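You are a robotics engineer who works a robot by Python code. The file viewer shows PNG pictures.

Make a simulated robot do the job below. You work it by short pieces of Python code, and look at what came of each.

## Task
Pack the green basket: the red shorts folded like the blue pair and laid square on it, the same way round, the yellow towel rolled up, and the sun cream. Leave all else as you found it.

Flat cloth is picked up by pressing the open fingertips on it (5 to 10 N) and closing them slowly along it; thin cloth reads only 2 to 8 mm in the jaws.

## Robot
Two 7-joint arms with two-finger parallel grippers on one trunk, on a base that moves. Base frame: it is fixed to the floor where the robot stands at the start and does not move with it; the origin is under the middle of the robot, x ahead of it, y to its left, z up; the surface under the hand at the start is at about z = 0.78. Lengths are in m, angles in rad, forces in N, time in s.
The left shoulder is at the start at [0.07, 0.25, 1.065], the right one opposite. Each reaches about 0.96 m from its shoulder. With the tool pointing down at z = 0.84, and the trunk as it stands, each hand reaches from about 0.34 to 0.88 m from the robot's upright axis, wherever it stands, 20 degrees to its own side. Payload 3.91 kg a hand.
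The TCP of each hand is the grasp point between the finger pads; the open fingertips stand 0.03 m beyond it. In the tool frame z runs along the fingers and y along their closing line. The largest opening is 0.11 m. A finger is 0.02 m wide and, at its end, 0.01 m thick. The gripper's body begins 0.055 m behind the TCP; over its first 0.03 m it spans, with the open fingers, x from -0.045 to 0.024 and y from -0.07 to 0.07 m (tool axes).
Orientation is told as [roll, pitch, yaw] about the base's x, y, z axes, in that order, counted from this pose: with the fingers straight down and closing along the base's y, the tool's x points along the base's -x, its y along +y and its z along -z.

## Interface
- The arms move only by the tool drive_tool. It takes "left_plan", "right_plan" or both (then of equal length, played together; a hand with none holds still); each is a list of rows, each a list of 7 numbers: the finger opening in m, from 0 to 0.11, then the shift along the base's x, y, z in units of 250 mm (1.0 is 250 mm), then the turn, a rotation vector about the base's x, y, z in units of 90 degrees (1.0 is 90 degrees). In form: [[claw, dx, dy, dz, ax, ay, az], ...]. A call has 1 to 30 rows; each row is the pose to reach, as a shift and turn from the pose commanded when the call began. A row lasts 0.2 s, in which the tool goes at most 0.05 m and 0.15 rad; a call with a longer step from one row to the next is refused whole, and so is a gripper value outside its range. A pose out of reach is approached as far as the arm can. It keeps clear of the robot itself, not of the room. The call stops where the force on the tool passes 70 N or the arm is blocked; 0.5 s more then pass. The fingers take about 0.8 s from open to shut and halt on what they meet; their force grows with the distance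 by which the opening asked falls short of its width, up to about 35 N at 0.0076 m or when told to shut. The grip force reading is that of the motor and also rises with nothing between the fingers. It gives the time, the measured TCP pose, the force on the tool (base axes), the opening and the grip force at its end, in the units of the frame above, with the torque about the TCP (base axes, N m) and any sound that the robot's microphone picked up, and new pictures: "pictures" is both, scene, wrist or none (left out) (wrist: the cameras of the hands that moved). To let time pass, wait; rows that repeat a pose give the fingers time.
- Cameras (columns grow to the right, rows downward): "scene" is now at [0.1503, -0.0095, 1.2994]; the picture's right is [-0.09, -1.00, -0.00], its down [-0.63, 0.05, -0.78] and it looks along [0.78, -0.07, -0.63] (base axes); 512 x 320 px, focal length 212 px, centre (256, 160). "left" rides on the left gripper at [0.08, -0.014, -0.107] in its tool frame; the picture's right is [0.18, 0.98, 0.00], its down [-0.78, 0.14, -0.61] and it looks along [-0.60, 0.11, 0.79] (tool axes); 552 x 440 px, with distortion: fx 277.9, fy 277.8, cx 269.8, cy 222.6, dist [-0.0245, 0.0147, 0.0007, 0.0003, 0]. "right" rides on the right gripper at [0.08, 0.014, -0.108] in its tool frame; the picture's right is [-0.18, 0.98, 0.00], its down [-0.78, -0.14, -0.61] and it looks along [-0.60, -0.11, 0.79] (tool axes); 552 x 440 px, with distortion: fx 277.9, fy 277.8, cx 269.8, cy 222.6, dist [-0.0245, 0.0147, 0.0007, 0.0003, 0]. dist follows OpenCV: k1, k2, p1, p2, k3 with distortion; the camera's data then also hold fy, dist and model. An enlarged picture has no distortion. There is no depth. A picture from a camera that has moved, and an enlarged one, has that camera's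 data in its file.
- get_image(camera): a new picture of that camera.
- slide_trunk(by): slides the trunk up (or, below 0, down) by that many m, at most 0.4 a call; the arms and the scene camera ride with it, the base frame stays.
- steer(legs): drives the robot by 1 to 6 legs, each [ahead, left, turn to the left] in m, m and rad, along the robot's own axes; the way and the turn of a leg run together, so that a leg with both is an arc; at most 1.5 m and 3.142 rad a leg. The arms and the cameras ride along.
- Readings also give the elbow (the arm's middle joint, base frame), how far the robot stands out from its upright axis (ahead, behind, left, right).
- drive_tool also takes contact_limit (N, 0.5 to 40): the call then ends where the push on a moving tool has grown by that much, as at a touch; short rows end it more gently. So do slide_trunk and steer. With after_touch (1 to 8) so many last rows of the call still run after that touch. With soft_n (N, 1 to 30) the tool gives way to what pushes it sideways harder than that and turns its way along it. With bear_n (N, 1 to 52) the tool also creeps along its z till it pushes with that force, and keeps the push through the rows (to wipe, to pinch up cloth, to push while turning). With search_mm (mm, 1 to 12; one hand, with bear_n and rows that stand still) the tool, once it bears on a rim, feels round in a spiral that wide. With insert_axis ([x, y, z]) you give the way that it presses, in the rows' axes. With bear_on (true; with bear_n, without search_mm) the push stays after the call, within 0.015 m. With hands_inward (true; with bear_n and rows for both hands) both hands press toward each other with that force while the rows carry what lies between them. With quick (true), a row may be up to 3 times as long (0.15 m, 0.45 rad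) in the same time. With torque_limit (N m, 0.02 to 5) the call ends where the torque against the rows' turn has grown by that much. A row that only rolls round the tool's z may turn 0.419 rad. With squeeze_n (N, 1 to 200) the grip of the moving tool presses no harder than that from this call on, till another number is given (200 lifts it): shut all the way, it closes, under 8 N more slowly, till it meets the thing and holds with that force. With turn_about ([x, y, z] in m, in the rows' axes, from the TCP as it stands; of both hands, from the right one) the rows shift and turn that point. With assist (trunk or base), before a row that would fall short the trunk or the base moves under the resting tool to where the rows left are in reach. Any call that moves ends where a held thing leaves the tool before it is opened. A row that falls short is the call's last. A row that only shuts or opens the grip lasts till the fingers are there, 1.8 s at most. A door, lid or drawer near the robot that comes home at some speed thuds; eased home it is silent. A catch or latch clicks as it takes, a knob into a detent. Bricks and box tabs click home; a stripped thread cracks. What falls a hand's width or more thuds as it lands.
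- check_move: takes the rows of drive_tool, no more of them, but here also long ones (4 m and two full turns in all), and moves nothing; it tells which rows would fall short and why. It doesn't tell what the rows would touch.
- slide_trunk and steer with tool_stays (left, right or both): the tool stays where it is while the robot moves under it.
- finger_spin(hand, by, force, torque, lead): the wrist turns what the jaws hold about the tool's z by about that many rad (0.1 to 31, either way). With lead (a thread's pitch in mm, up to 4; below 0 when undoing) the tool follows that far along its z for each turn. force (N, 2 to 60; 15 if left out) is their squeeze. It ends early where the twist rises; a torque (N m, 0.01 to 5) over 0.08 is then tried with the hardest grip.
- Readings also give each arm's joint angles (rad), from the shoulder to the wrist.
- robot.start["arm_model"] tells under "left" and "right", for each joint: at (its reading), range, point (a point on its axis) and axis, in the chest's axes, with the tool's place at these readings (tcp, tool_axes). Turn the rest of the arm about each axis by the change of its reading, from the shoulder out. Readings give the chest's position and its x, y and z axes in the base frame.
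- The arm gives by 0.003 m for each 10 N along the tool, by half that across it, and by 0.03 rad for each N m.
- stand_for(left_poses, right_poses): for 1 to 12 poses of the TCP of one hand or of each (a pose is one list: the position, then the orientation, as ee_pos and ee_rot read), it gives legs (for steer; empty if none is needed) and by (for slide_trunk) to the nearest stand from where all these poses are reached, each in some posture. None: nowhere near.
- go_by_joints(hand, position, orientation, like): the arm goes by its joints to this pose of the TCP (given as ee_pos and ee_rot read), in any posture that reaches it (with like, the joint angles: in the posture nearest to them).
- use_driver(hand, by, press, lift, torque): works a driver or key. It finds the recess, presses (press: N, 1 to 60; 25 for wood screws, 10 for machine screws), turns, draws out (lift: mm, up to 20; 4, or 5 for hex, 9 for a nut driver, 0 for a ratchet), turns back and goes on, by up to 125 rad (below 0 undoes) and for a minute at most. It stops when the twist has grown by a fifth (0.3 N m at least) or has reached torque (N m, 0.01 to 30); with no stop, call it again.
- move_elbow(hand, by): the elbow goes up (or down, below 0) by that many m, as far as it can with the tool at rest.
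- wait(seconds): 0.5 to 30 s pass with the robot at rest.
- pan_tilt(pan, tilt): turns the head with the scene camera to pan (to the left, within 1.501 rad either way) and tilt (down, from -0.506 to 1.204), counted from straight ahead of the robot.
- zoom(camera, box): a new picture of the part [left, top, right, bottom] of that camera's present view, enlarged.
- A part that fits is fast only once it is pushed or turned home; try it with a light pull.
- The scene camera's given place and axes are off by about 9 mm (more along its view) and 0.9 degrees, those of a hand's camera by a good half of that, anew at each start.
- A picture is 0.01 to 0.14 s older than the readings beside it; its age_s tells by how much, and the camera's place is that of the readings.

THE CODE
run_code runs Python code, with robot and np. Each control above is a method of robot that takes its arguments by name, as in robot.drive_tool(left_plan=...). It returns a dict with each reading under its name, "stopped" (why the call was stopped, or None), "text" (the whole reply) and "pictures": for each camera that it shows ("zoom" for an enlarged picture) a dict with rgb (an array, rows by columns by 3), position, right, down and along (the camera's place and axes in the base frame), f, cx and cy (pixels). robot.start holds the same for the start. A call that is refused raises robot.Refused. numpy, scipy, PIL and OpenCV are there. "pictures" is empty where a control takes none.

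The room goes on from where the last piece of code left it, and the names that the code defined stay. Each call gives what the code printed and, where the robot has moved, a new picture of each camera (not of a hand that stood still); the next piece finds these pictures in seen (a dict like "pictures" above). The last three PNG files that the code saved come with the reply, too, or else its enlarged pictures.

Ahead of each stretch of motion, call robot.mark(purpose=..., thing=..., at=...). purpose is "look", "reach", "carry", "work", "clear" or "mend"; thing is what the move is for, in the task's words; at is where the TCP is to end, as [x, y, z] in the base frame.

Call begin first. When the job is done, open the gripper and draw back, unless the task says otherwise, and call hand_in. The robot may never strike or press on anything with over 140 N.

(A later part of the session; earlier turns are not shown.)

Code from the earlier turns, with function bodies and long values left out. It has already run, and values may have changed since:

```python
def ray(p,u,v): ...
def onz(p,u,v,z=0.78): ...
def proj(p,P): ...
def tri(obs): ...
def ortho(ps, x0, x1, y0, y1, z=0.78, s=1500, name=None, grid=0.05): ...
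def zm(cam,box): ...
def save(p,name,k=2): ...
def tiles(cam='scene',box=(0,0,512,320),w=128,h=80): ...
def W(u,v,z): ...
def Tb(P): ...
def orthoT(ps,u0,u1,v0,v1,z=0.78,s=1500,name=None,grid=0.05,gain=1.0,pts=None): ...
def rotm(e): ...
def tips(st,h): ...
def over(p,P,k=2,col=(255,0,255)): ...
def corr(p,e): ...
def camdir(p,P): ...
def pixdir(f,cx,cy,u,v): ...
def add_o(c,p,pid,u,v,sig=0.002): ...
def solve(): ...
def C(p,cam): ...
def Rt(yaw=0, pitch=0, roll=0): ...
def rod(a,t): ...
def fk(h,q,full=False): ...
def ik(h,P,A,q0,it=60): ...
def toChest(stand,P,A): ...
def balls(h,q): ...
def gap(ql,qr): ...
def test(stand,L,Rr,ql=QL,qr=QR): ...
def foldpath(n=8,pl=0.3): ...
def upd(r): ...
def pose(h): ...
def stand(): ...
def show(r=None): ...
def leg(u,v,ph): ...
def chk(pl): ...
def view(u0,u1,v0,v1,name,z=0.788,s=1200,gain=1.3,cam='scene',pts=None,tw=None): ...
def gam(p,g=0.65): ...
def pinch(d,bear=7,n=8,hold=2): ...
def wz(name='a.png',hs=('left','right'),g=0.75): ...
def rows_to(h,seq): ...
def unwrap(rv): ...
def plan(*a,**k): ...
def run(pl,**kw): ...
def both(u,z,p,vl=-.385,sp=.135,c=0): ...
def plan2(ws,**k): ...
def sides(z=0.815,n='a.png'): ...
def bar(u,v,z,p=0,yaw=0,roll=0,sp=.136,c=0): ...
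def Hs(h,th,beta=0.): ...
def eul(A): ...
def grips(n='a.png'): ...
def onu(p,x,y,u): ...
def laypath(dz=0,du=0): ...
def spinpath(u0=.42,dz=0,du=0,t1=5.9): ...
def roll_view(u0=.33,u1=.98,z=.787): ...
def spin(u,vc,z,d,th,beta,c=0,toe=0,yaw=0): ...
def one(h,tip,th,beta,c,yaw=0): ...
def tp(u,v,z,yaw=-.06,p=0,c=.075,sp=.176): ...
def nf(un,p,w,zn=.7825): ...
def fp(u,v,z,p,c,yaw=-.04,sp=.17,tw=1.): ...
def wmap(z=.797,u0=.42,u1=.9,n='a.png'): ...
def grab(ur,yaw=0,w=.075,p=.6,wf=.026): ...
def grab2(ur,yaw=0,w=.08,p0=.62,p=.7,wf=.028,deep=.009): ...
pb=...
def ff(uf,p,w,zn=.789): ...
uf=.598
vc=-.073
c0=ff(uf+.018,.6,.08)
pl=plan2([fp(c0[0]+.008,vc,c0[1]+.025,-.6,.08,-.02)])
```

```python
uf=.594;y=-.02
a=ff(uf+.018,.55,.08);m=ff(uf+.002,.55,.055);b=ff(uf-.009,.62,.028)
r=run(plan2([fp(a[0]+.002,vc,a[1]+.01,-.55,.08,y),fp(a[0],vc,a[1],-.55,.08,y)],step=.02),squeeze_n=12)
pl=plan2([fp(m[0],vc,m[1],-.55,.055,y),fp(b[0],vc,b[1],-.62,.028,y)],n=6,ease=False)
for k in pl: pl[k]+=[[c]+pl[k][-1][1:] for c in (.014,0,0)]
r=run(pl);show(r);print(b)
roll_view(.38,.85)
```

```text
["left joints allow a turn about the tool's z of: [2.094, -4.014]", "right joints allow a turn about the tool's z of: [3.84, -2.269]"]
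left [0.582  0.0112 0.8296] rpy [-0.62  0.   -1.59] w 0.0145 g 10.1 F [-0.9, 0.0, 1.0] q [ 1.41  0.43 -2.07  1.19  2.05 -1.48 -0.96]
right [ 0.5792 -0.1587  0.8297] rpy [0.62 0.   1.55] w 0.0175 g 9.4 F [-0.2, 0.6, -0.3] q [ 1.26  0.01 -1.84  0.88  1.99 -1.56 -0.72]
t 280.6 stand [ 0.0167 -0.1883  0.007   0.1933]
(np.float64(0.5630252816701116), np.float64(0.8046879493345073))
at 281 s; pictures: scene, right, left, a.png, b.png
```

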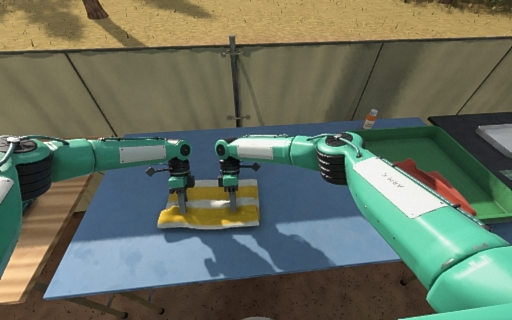

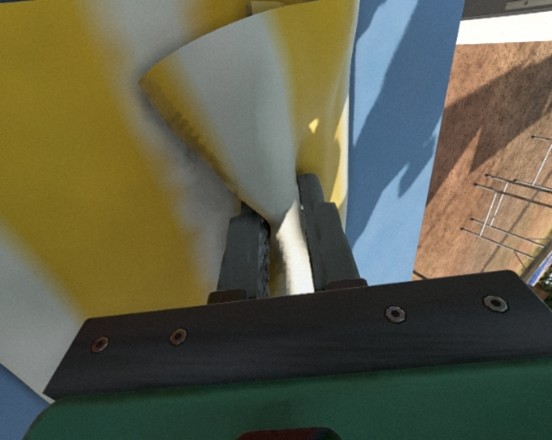

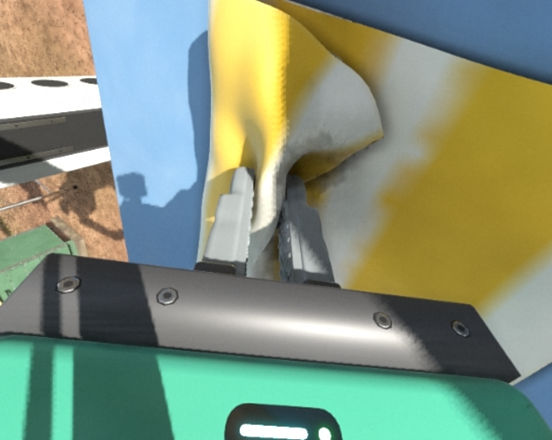

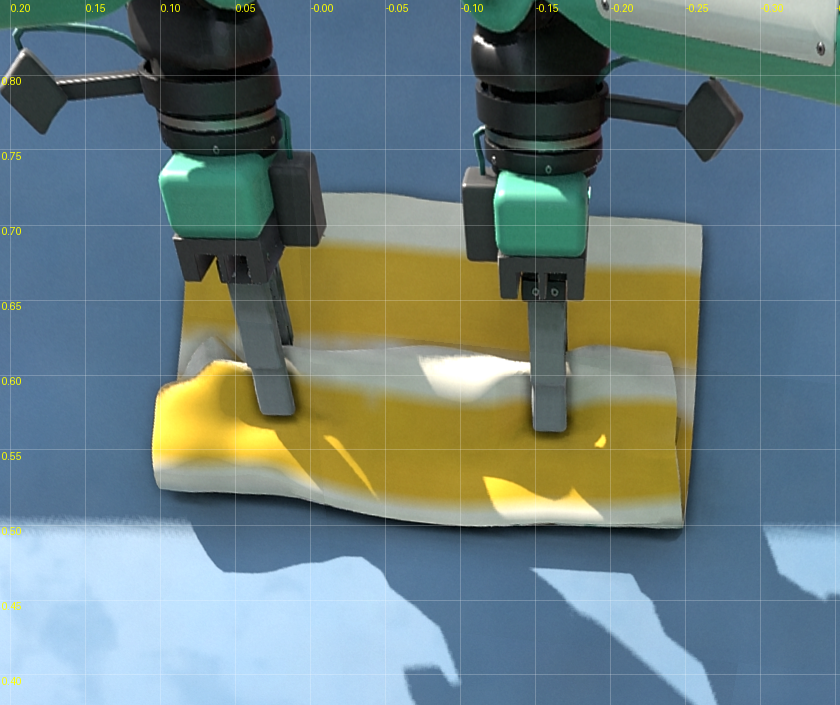

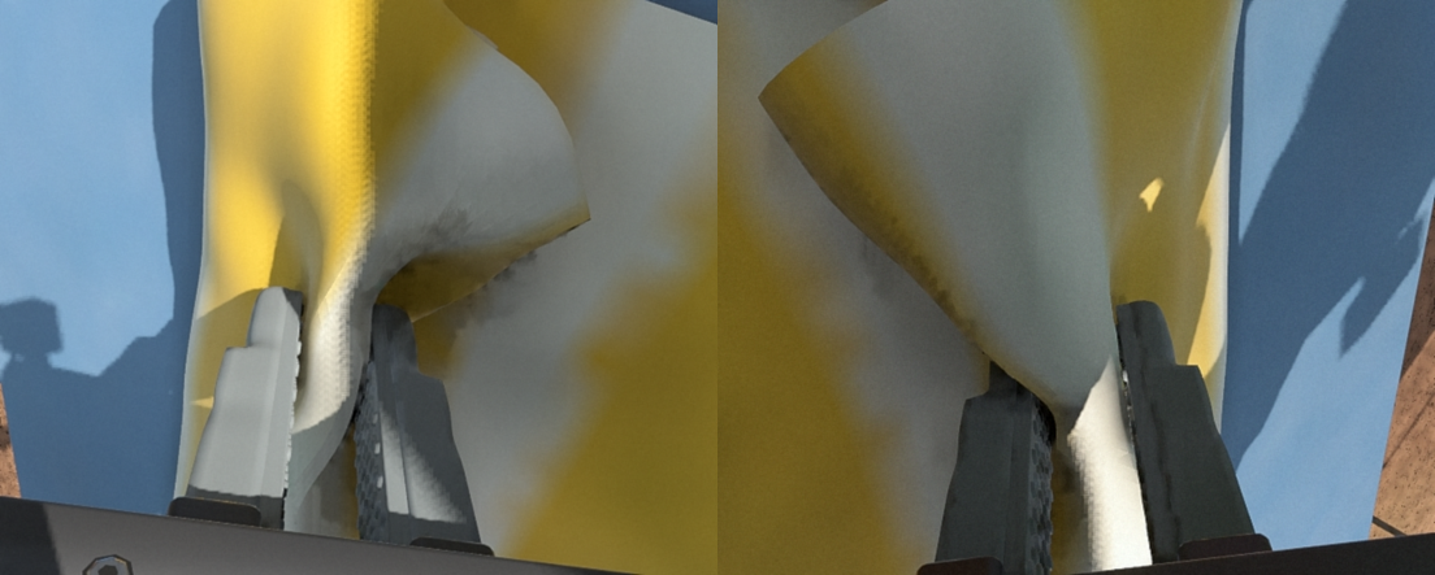

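```python
pl=plan2([fp(.552,vc,.828,-.5,0,-.03),fp(.52,vc+.002,.838,-.35,0,-.05),fp(.482,vc+.003,.834,-.35,0,-.07),fp(.488,vc+.003,.82,-.55,0,-.07),fp(.5,vc+.002,.81,-.75,0,-.07)],step=.018)
if chk(pl):
    robot.mark(purpose='mend',thing='yellow towel',at=W(*fp(.5,vc,.81,-.75,0)[0][0]).tolist())
    r=run(pl);show(r)
    roll_view(.35,.85)
```

```text
11 rows: every row is in reach
["left joints allow a turn about the tool's z of: [2.094, -4.014]", "right joints allow a turn about the tool's z of: [3.84, -2.443]"]
left [0.526  0.0124 0.8323] rpy [-0.75 -0.   -1.64] w 0.0135 g 9.8 F [-0.1, -0.1, 2.2] q [ 1.4   0.46 -2.1   1.31  2.09 -1.52 -0.94]
right [ 0.5148 -0.157   0.8312] rpy [ 0.75 -0.01  1.5 ] w 0.0173 g 10.1 F [-0.4, 0.6, 0.0] q [ 1.24  0.09 -1.84  1.09  2.07 -1.52 -0.58]
t 283.9 stand [ 0.0167 -0.1883  0.007   0.196 ]
at 284 s; pictures: scene, right, left, a.png, b.png
```

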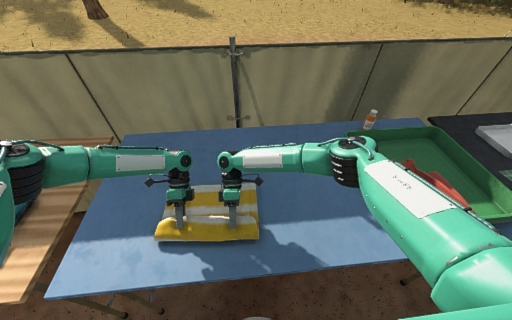

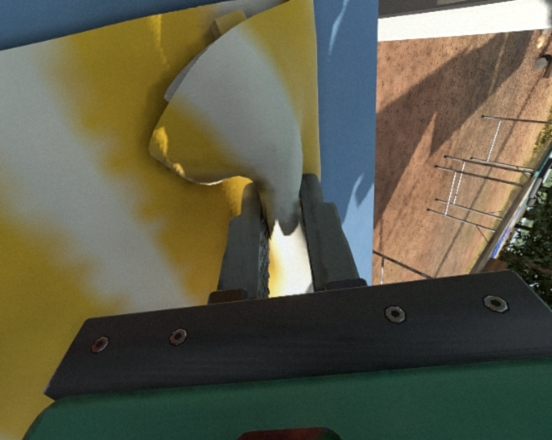

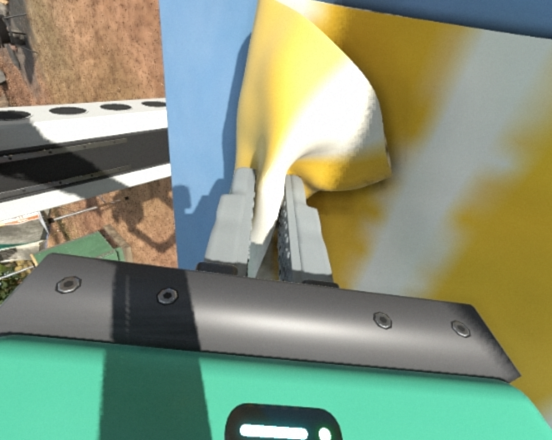

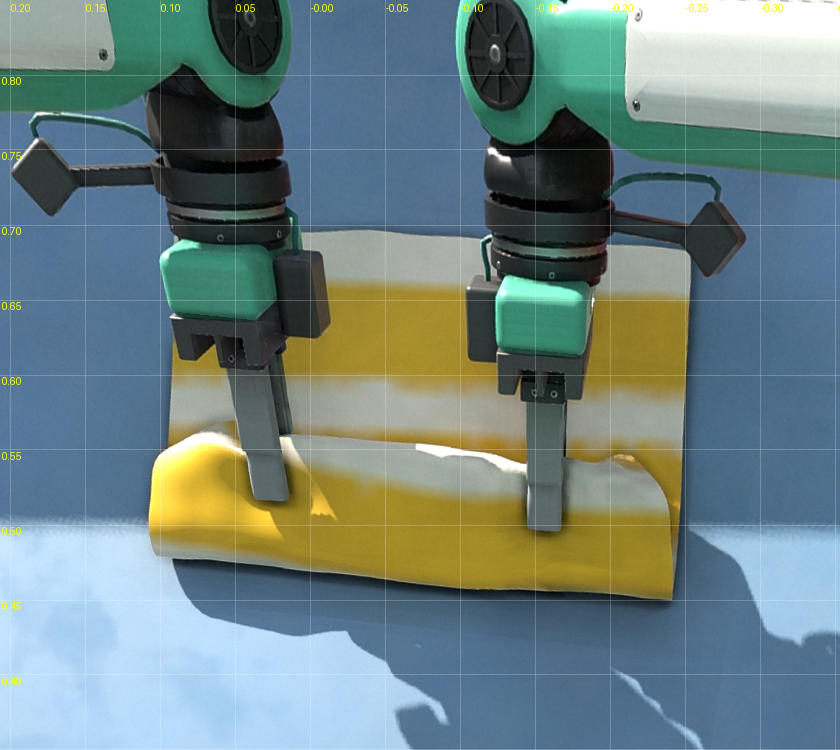

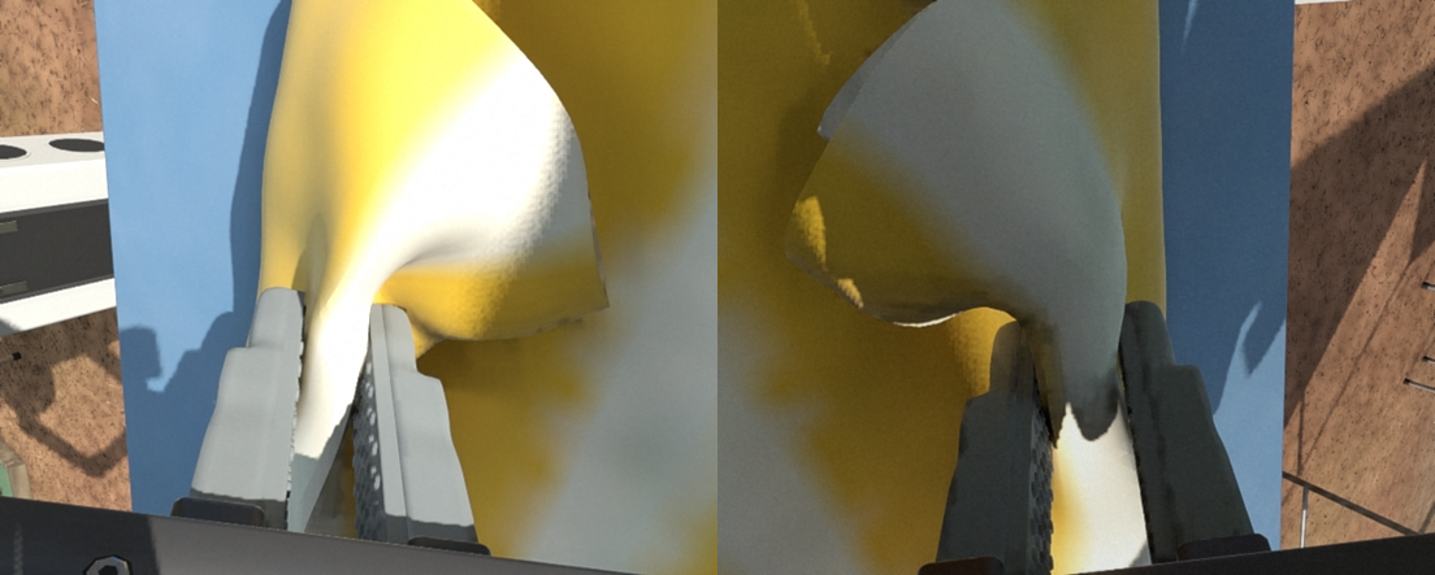

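```python
vc=-.071;y=-.07
pb=plan2([fp(.505,vc,.814,-.75,.034,y),fp(.533,vc,.821,-.68,.042,y),fp(.548,vc,.86,-.4,.06,y),fp(.52,vc,.876,0,.07,y)],step=.02)
for k in pb: pb[k]=[[.03,0,0,0,0,0,0]]+[[max(x[0],.032)]+x[1:] for x in pb[k]]
if chk(pb):
    robot.mark(purpose='clear',thing='yellow towel',at=W(*fp(.52,vc,.876,0,.07,y)[0][0]).tolist())
    r=run(pb);show(r)
    roll_view(.35,.85)
    ur=.463
    for p in(.6,.7):
        c0=nf(ur-.016,p,.08)
        pl=plan2([fp(c0[0]-.012,vc,c0[1]+.035,p,.08,y),fp(c0[0],vc,c0[1],p,.08,y)])
        print(p);chk(pl)
```

```text
10 rows: every row is in reach
["left joints allow a turn about the tool's z of: [2.618, -3.491]", "right joints allow a turn about the tool's z of: [2.967, -2.967]"]
left [0.5262 0.0147 0.9053] rpy [-0.    0.   -1.64] w 0.0695 g 0.0 F [-0.4, -0.2, 0.1] q [ 1.72  0.7  -2.2   1.95  1.47 -1.03 -0.4 ]
right [ 0.5138 -0.155   0.907 ] rpy [-0.   0.   1.5] w 0.0705 g 0.1 F [-0.3, 0.9, -1.1] q [ 1.59  0.17 -2.01  1.72  1.52 -1.14  0.06]
t 291.2 stand [ 0.0167 -0.1883  0.007   0.1903]
0.6
8 rows: every row is in reach
0.7
8 rows: every row is in reach
at 291 s; pictures: scene, right, left, a.png, b.png
```

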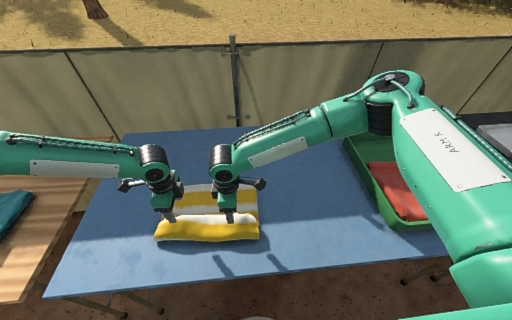

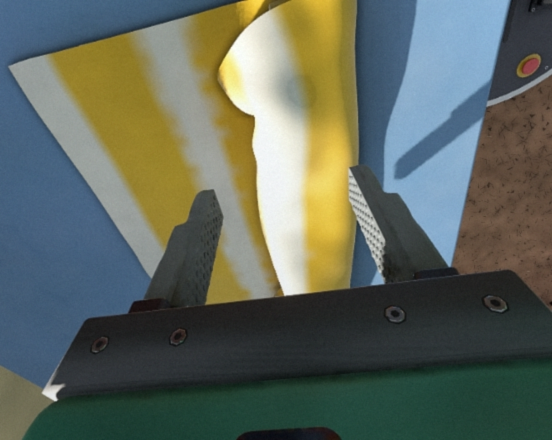

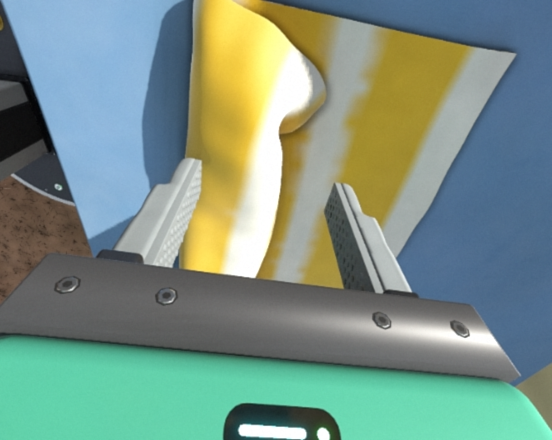

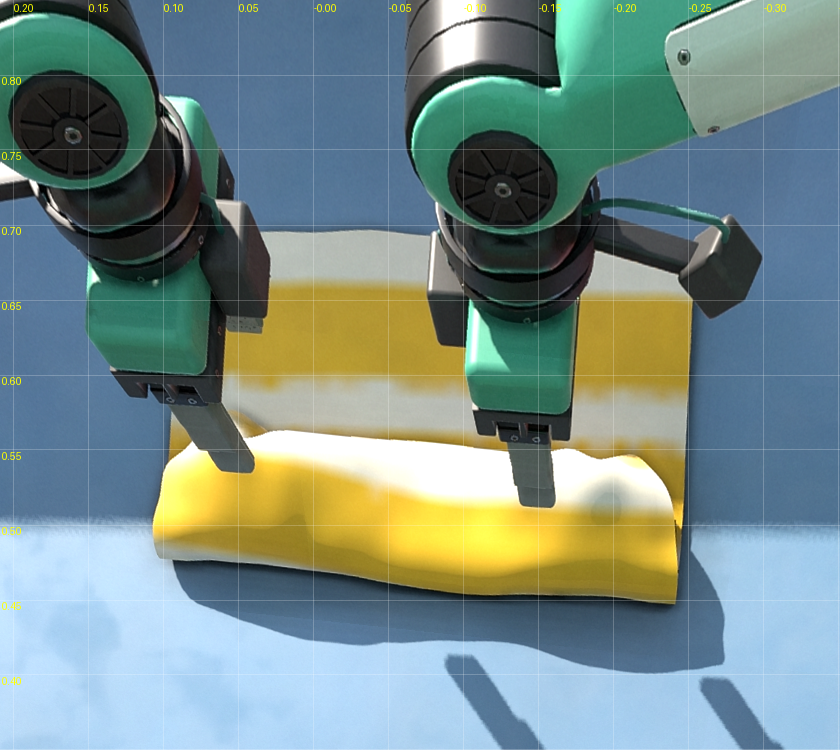

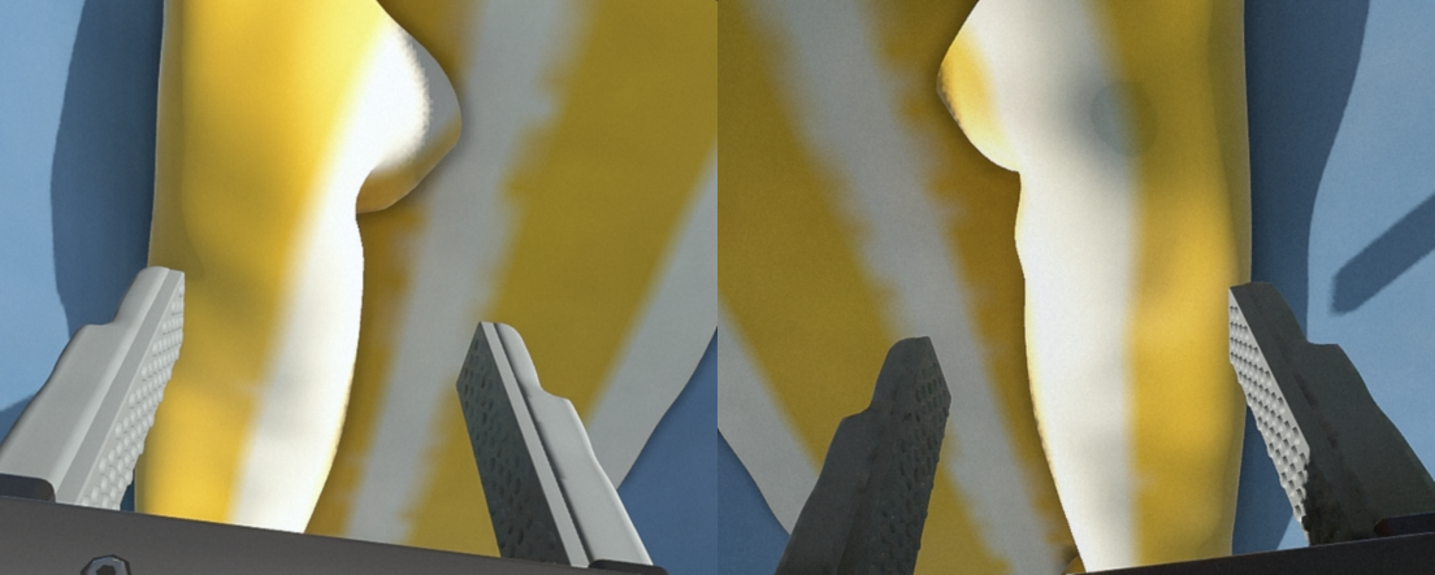

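```python
ur=.462;y=-.09;p=.62;c0=nf(ur-.018,p,.085)
robot.mark(purpose='reach',thing='yellow towel',at=W(*fp(c0[0],vc,c0[1],p,.08,y)[0][0]).tolist())
r=run(plan2([fp(c0[0]-.01,vc,c0[1]+.03,p,.085,y)]));show(r)
wmap(z=.8,u0=.38,u1=.75)
```

```text
["left joints allow a turn about the tool's z of: [3.491, -4.712]", "right joints allow a turn about the tool's z of: [3.84, -1.745]"]
left [0.4691 0.0154 0.8697] rpy [ 0.62 -0.01 -1.66] w 0.085 g 0.2 F [-0.5, -1.1, 0.3] q [ 1.4   0.86 -2.19  2.29  0.25 -1.18  0.25]
right [ 0.4544 -0.1547  0.8693] rpy [-0.62 -0.    1.48] w 0.0855 g 0.0 F [-0.1, 0.4, -0.9] q [ 1.56 -0.03 -2.25  1.99  0.75 -1.4   0.85]
t 293.1 stand [ 0.0167 -0.1883  0.007   0.1932]
at 293 s; pictures: scene, right, left, a.png
```

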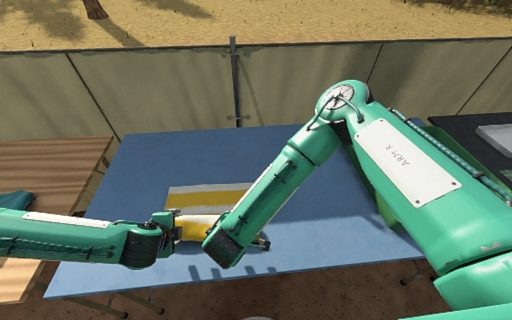

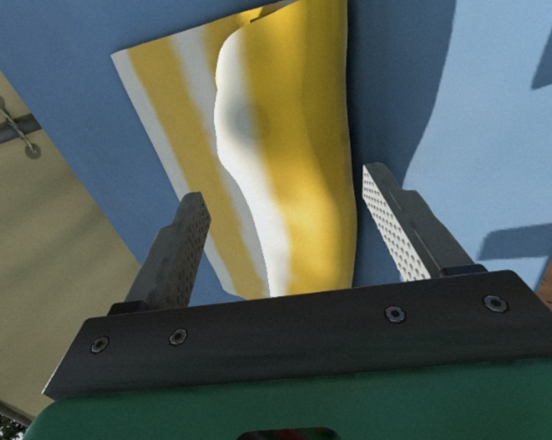

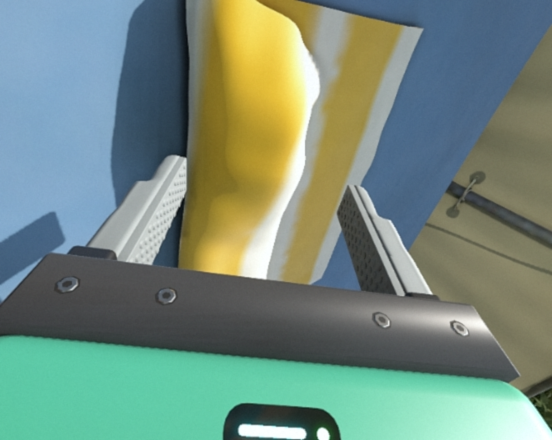

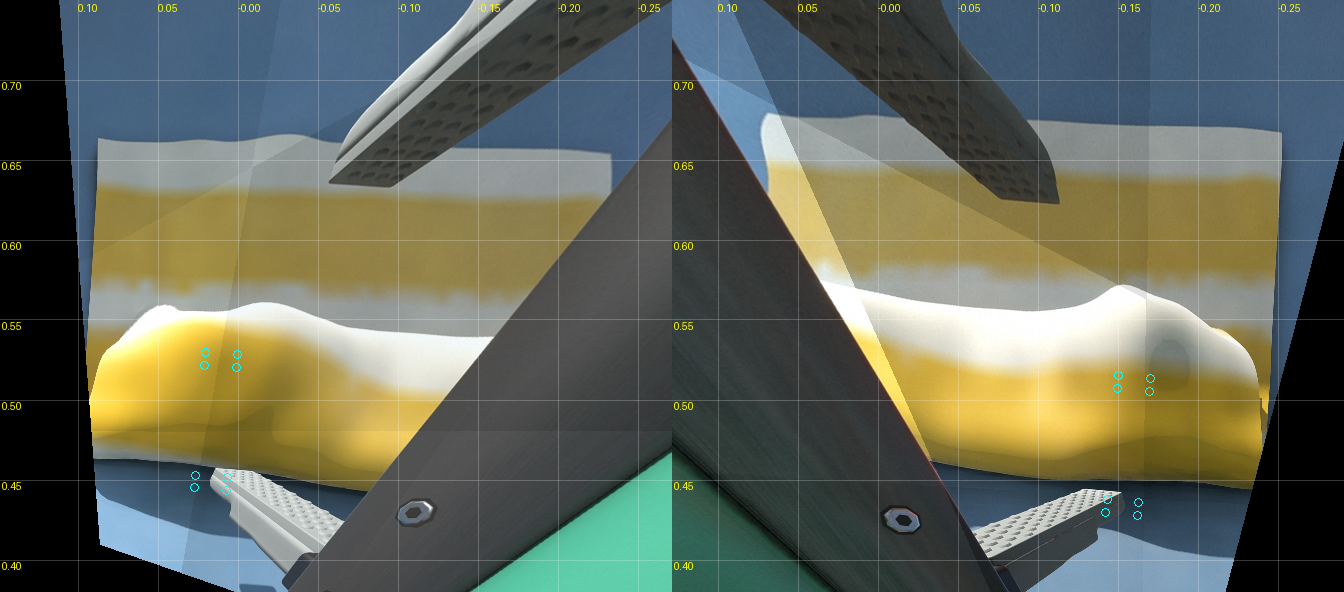

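```python
ur=.459;y=-.08
robot.mark(purpose='reach',thing='yellow towel',at=W(*fp(ur+.028,vc,.8,.7,0,y)[0][0]).tolist())
r=grab2(ur,y,w=.085,p0=.62,p=.72,wf=.032,deep=.011);show(r);print(nf(ur+.011,.72,.032))
roll_view(.35,.85)
```

```text
["left joints allow a turn about the tool's z of: [3.665, -4.712]", "right joints allow a turn about the tool's z of: [3.84, -4.189]"]
left [0.4786 0.0144 0.8251] rpy [ 0.71 -0.   -1.65] w 0.021 g 10.2 F [-0.4, -1.1, 0.7] q [ 1.26  0.82 -2.18  2.18  0.04 -1.18  0.32]
right [ 0.4647 -0.1535  0.8241] rpy [-0.72 -0.    1.49] w 0.0205 g 9.7 F [-0.1, 1.7, 1.4] q [ 1.4  -0.03 -2.27  1.89  0.55 -1.49  0.83]
t 300.0 stand [ 0.0167 -0.1883  0.007   0.1932]
(np.float64(0.491802366145086), np.float64(0.8016221554871726))
at 300 s; pictures: scene, right, left, a.png, b.png
```

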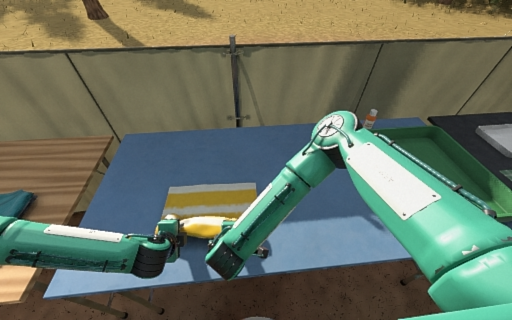

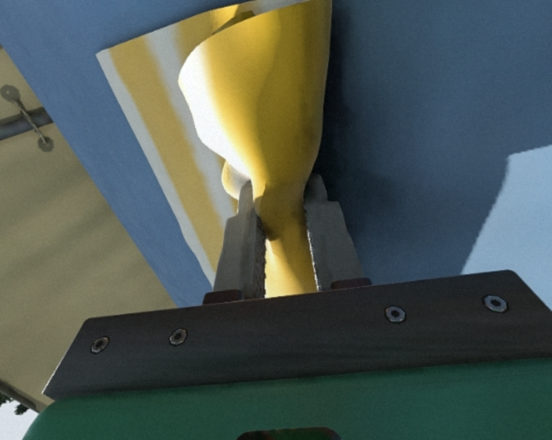

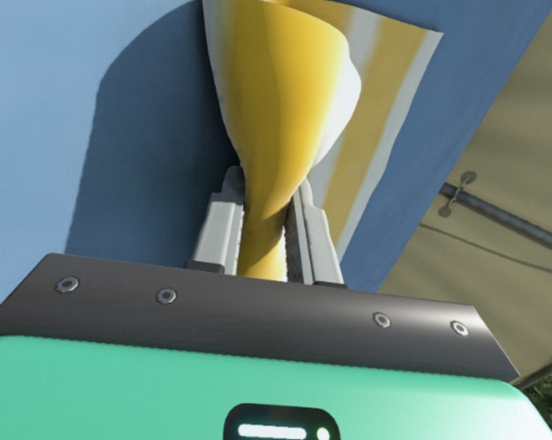

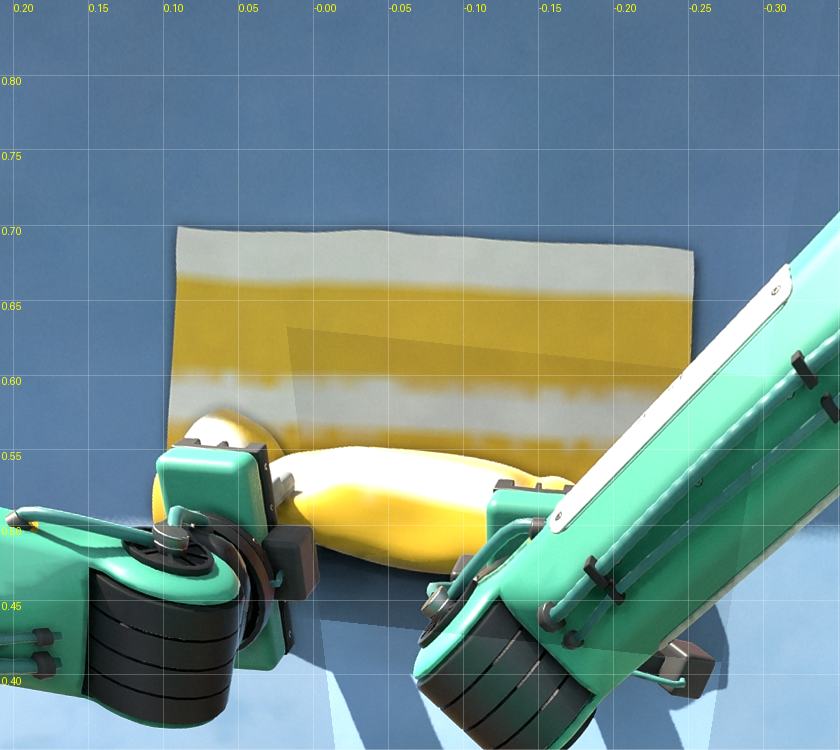

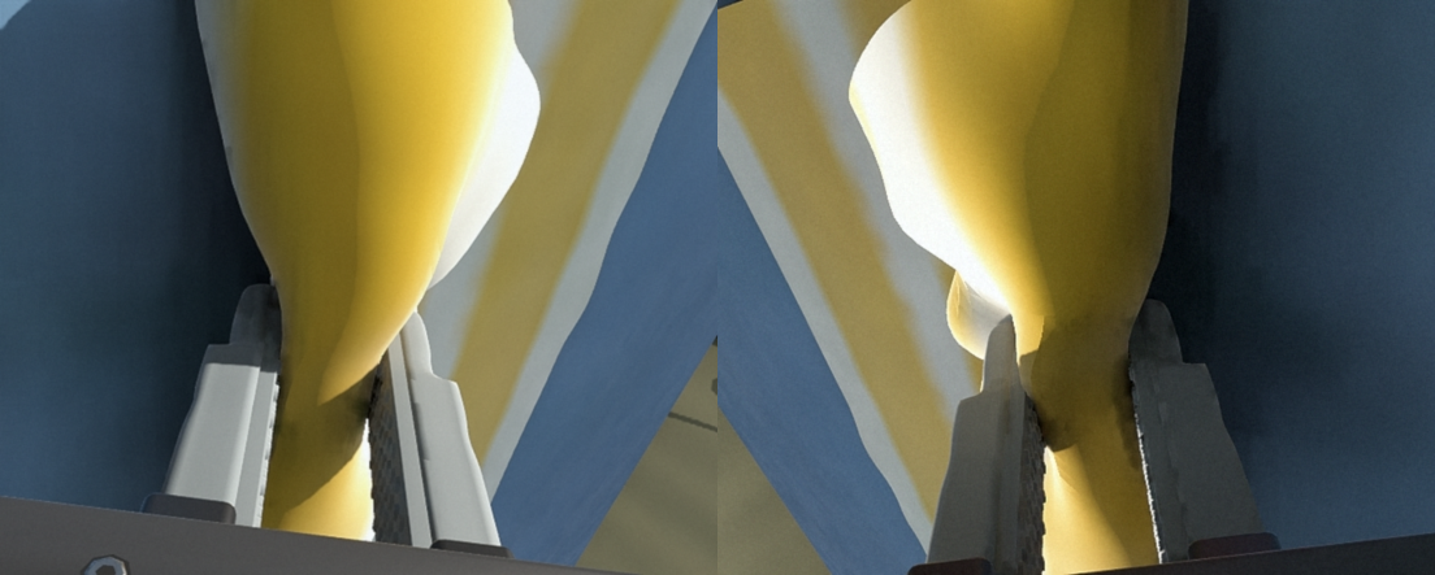

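```python
pl=plan2([fp(.494,vc,.825,.5,0,-.08),fp(.505,vc,.849,.05,0,-.07),fp(.506,vc,.842,-.35,0,-.06),fp(.51,vc,.826,-.58,0,-.06),fp(.523,vc-.001,.813,-.78,0,-.06)],step=.018)
if chk(pl):
    robot.mark(purpose='work',thing='yellow towel',at=W(*fp(.523,vc,.813,-.78,0)[0][0]).tolist())
    r=run(pl);show(r)
    roll_view(.35,.85)
```

```text
14 rows: every row is in reach
["left joints allow a turn about the tool's z of: [2.094, -4.189]", "right joints allow a turn about the tool's z of: [3.84, -2.269]"]
left [0.5492 0.0119 0.8336] rpy [-0.78  0.   -1.63] w 0.0165 g 10.1 F [-0.5, -0.7, 1.2] q [ 1.39  0.42 -2.08  1.2   2.11 -1.59 -0.98]
right [ 0.5397 -0.1581  0.8341] rpy [0.78 0.   1.51] w 0.0175 g 10.3 F [-0.3, 1.1, 0.0] q [ 1.23  0.04 -1.83  0.94  2.09 -1.61 -0.66]
t 303.3 stand [ 0.0167 -0.1883  0.007   0.1938]
at 303 s; pictures: scene, right, left, a.png, b.png
```

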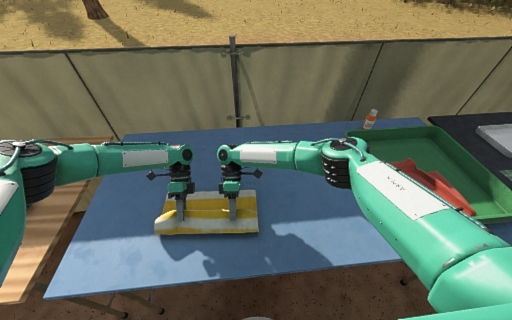

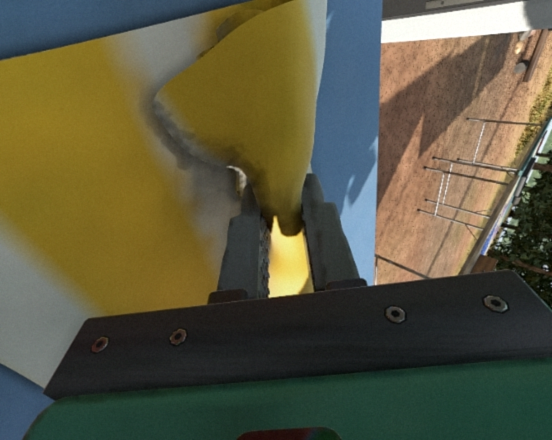

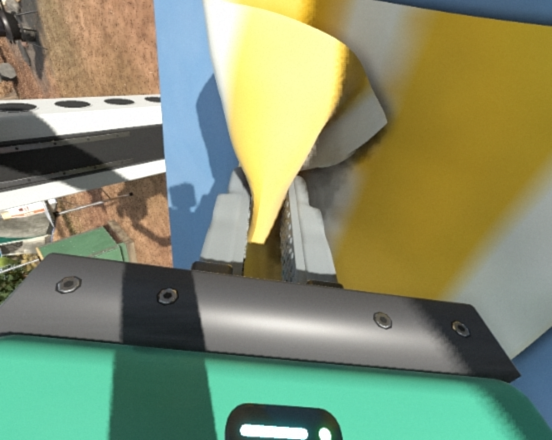

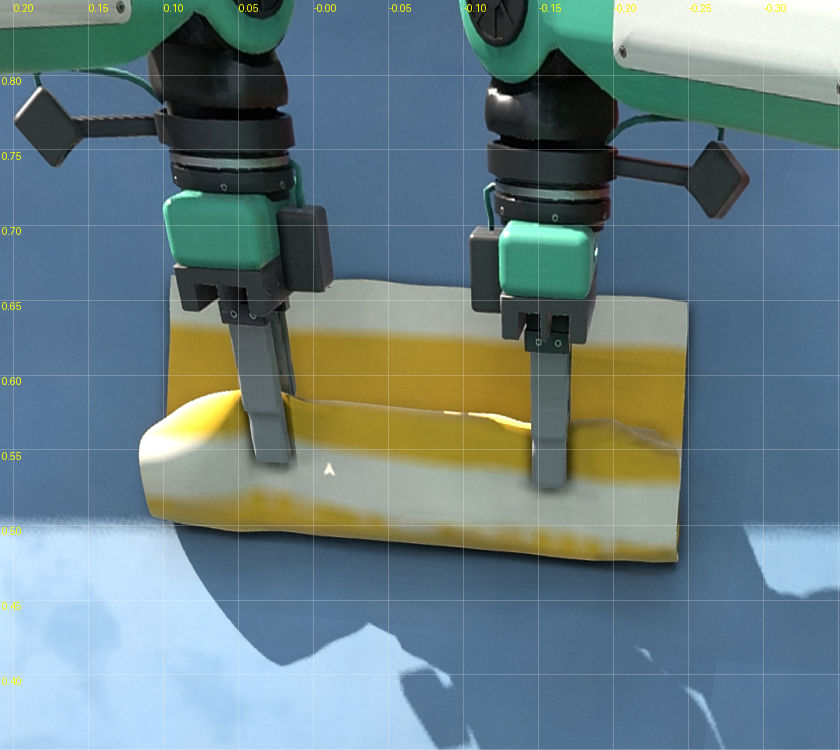

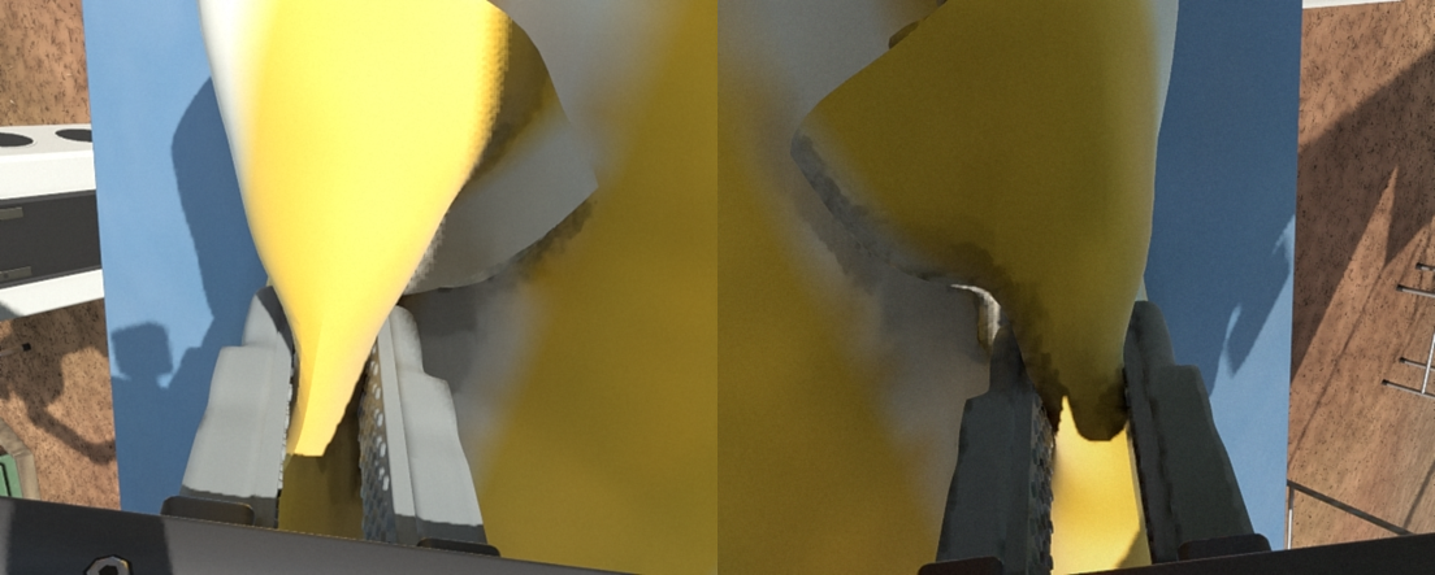

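```python
vc=-.072;y=-.06
pb=plan2([fp(.528,vc,.817,-.77,.036,y),fp(.556,vc,.823,-.68,.044,y),fp(.575,vc,.864,-.4,.06,y),fp(.545,vc,.884,0,.07,y)],step=.02)
for k in pb: pb[k]=[[.031,0,0,0,0,0,0]]+[[max(x[0],.033)]+x[1:] for x in pb[k]]
if chk(pb):
    robot.mark(purpose='clear',thing='yellow towel',at=W(*fp(.545,vc,.884,0,.07,y)[0][0]).tolist())
    r=run(pb);show(r)
    roll_view(.35,.8)
```

```text
10 rows: every row is in reach
["left joints allow a turn about the tool's z of: [2.443, -3.491]", "right joints allow a turn about the tool's z of: [2.967, -2.967]"]
left [0.5502 0.0127 0.914 ] rpy [ 0.   -0.   -1.63] w 0.07 g 0.0 F [-0.4, -0.2, 0.4] q [ 1.7   0.69 -2.16  1.88  1.5  -1.05 -0.45]
right [ 0.5394 -0.1575  0.9135] rpy [0.   0.   1.52] w 0.0695 g 0.0 F [0.1, 0.7, -0.7] q [ 1.57  0.18 -1.98  1.66  1.53 -1.17 -0.03]
t 310.9 stand [ 0.0167 -0.1883  0.007   0.1942]
at 311 s; pictures: scene, right, left, a.png, b.png
```

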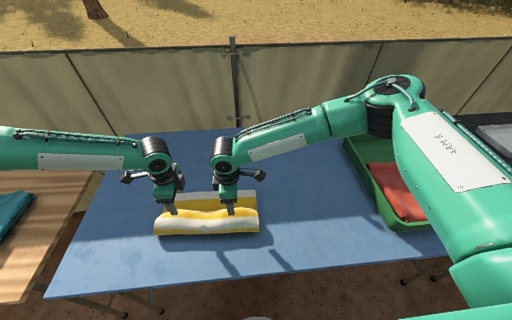

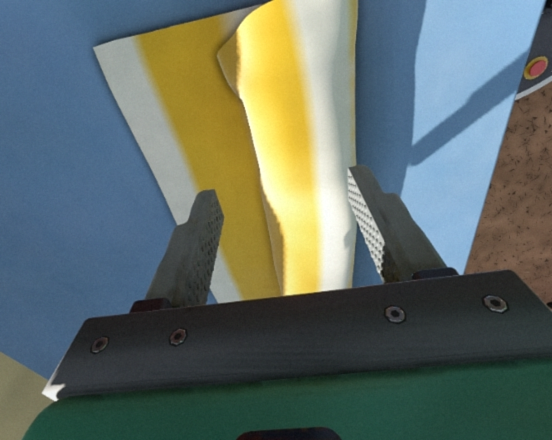

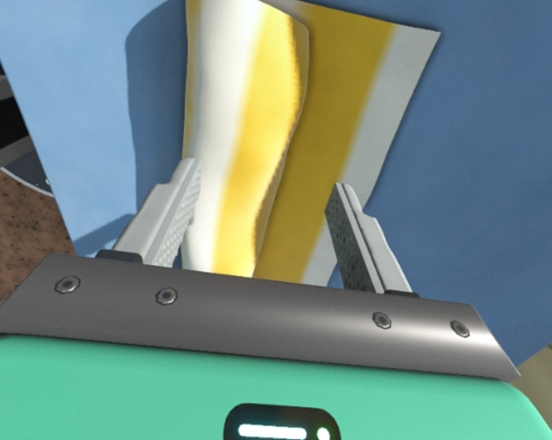

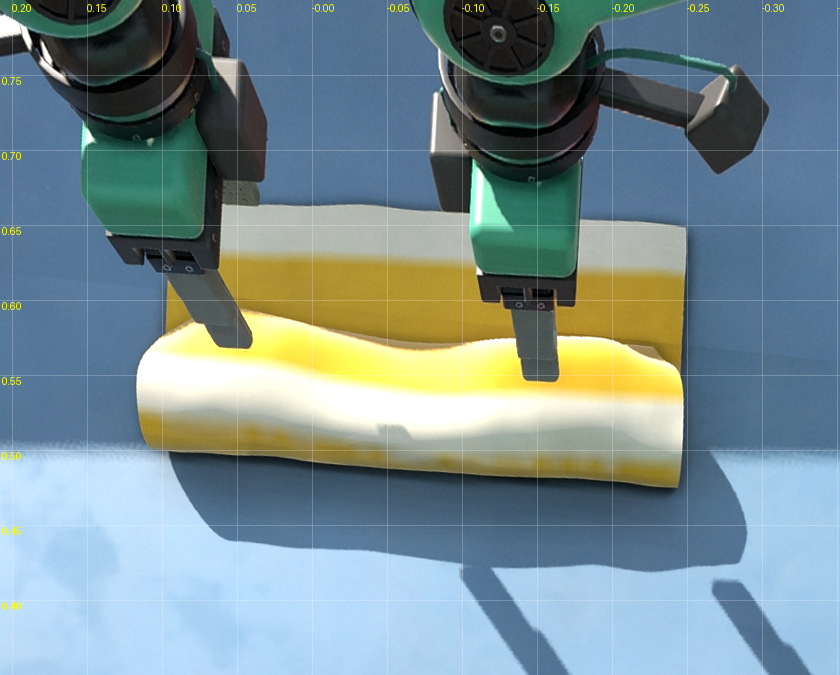

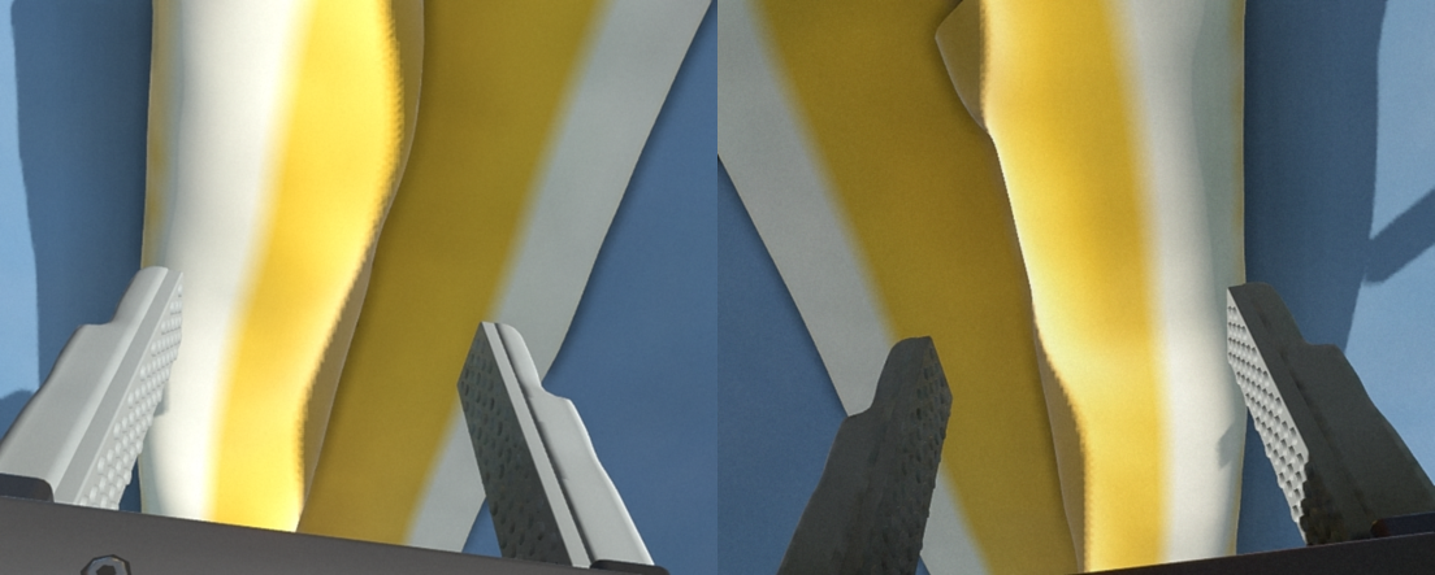

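```python
ur=.486;y=-.07;p=.72;c0=nf(ur-.018,p,.088)
pl=plan2([fp(c0[0]+.005,vc,c0[1]+.055,.5,.085,y),fp(c0[0]-.008,vc,c0[1]+.022,p,.088,y)])
if chk(pl):
    robot.mark(purpose='reach',thing='yellow towel',at=W(*fp(ur+.028,vc,.8,.8,0,y)[0][0]).tolist())
    r=run(pl);show(r)
    wmap(z=.8,u0=.40,u1=.72)
```

```text
8 rows: every row is in reach
["left joints allow a turn about the tool's z of: [3.665, -4.712]", "right joints allow a turn about the tool's z of: [3.84, -4.189]"]
left [0.4892 0.0139 0.8643] rpy [ 0.72  0.   -1.63] w 0.088 g 0.1 F [-0.9, -0.5, -0.1] q [ 1.36  0.83 -2.19  2.24  0.14 -1.21  0.31]
right [ 0.4778 -0.1546  0.8654] rpy [-0.72  0.    1.5 ] w 0.0875 g 0.1 F [-0.4, 0.7, -0.5] q [ 1.54 -0.04 -2.27  1.95  0.66 -1.44  0.84]
t 313.2 stand [ 0.0167 -0.1883  0.007   0.1935]
at 313 s; pictures: scene, right, left, a.png
```

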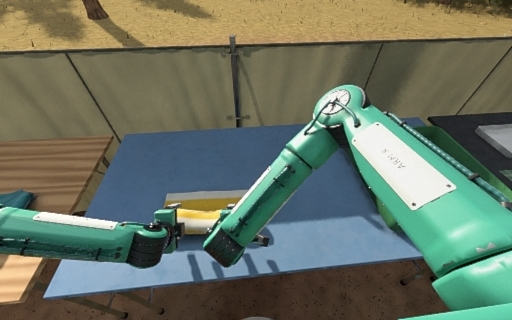

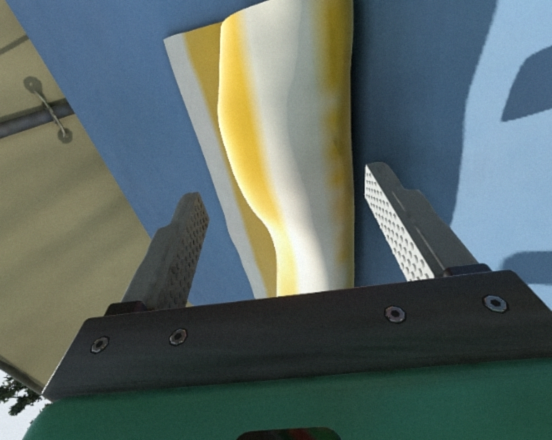

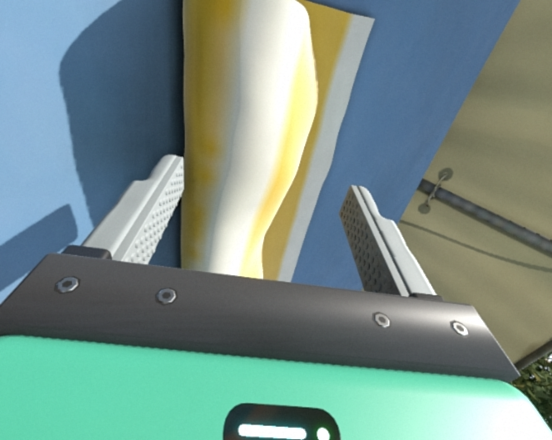

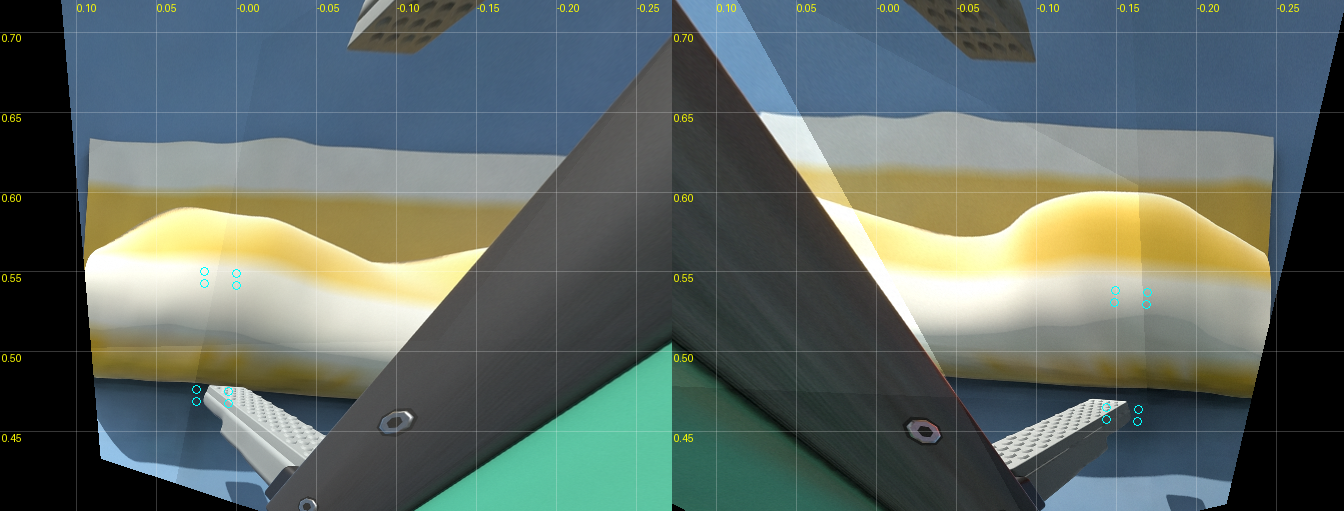

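```python
ur=.484
r=grab2(ur,y,w=.088,p0=.72,p=.8,wf=.032,deep=.014);show(r);print(nf(ur+.014,.8,.032))
roll_view(.35,.8)
```

```text
["left joints allow a turn about the tool's z of: [3.665, -4.712]", "right joints allow a turn about the tool's z of: [3.84, -4.014]"]
left [0.5028 0.0144 0.8241] rpy [ 0.79  0.   -1.65] w 0.0205 g 10.1 F [-0.5, -1.6, 1.3] q [ 1.24  0.81 -2.16  2.12 -0.04 -1.18  0.35]
right [ 0.4904 -0.1544  0.8255] rpy [-0.8  0.   1.5] w 0.0182 g 10.1 F [-0.4, 1.6, 1.6] q [ 1.37  0.   -2.26  1.85  0.47 -1.51  0.78]
t 320.0 stand [ 0.0167 -0.1883  0.007   0.194 ]
(np.float64(0.5182044945710678), np.float64(0.8033033266360862))
at 320 s; pictures: scene, right, left, a.png, b.png
```

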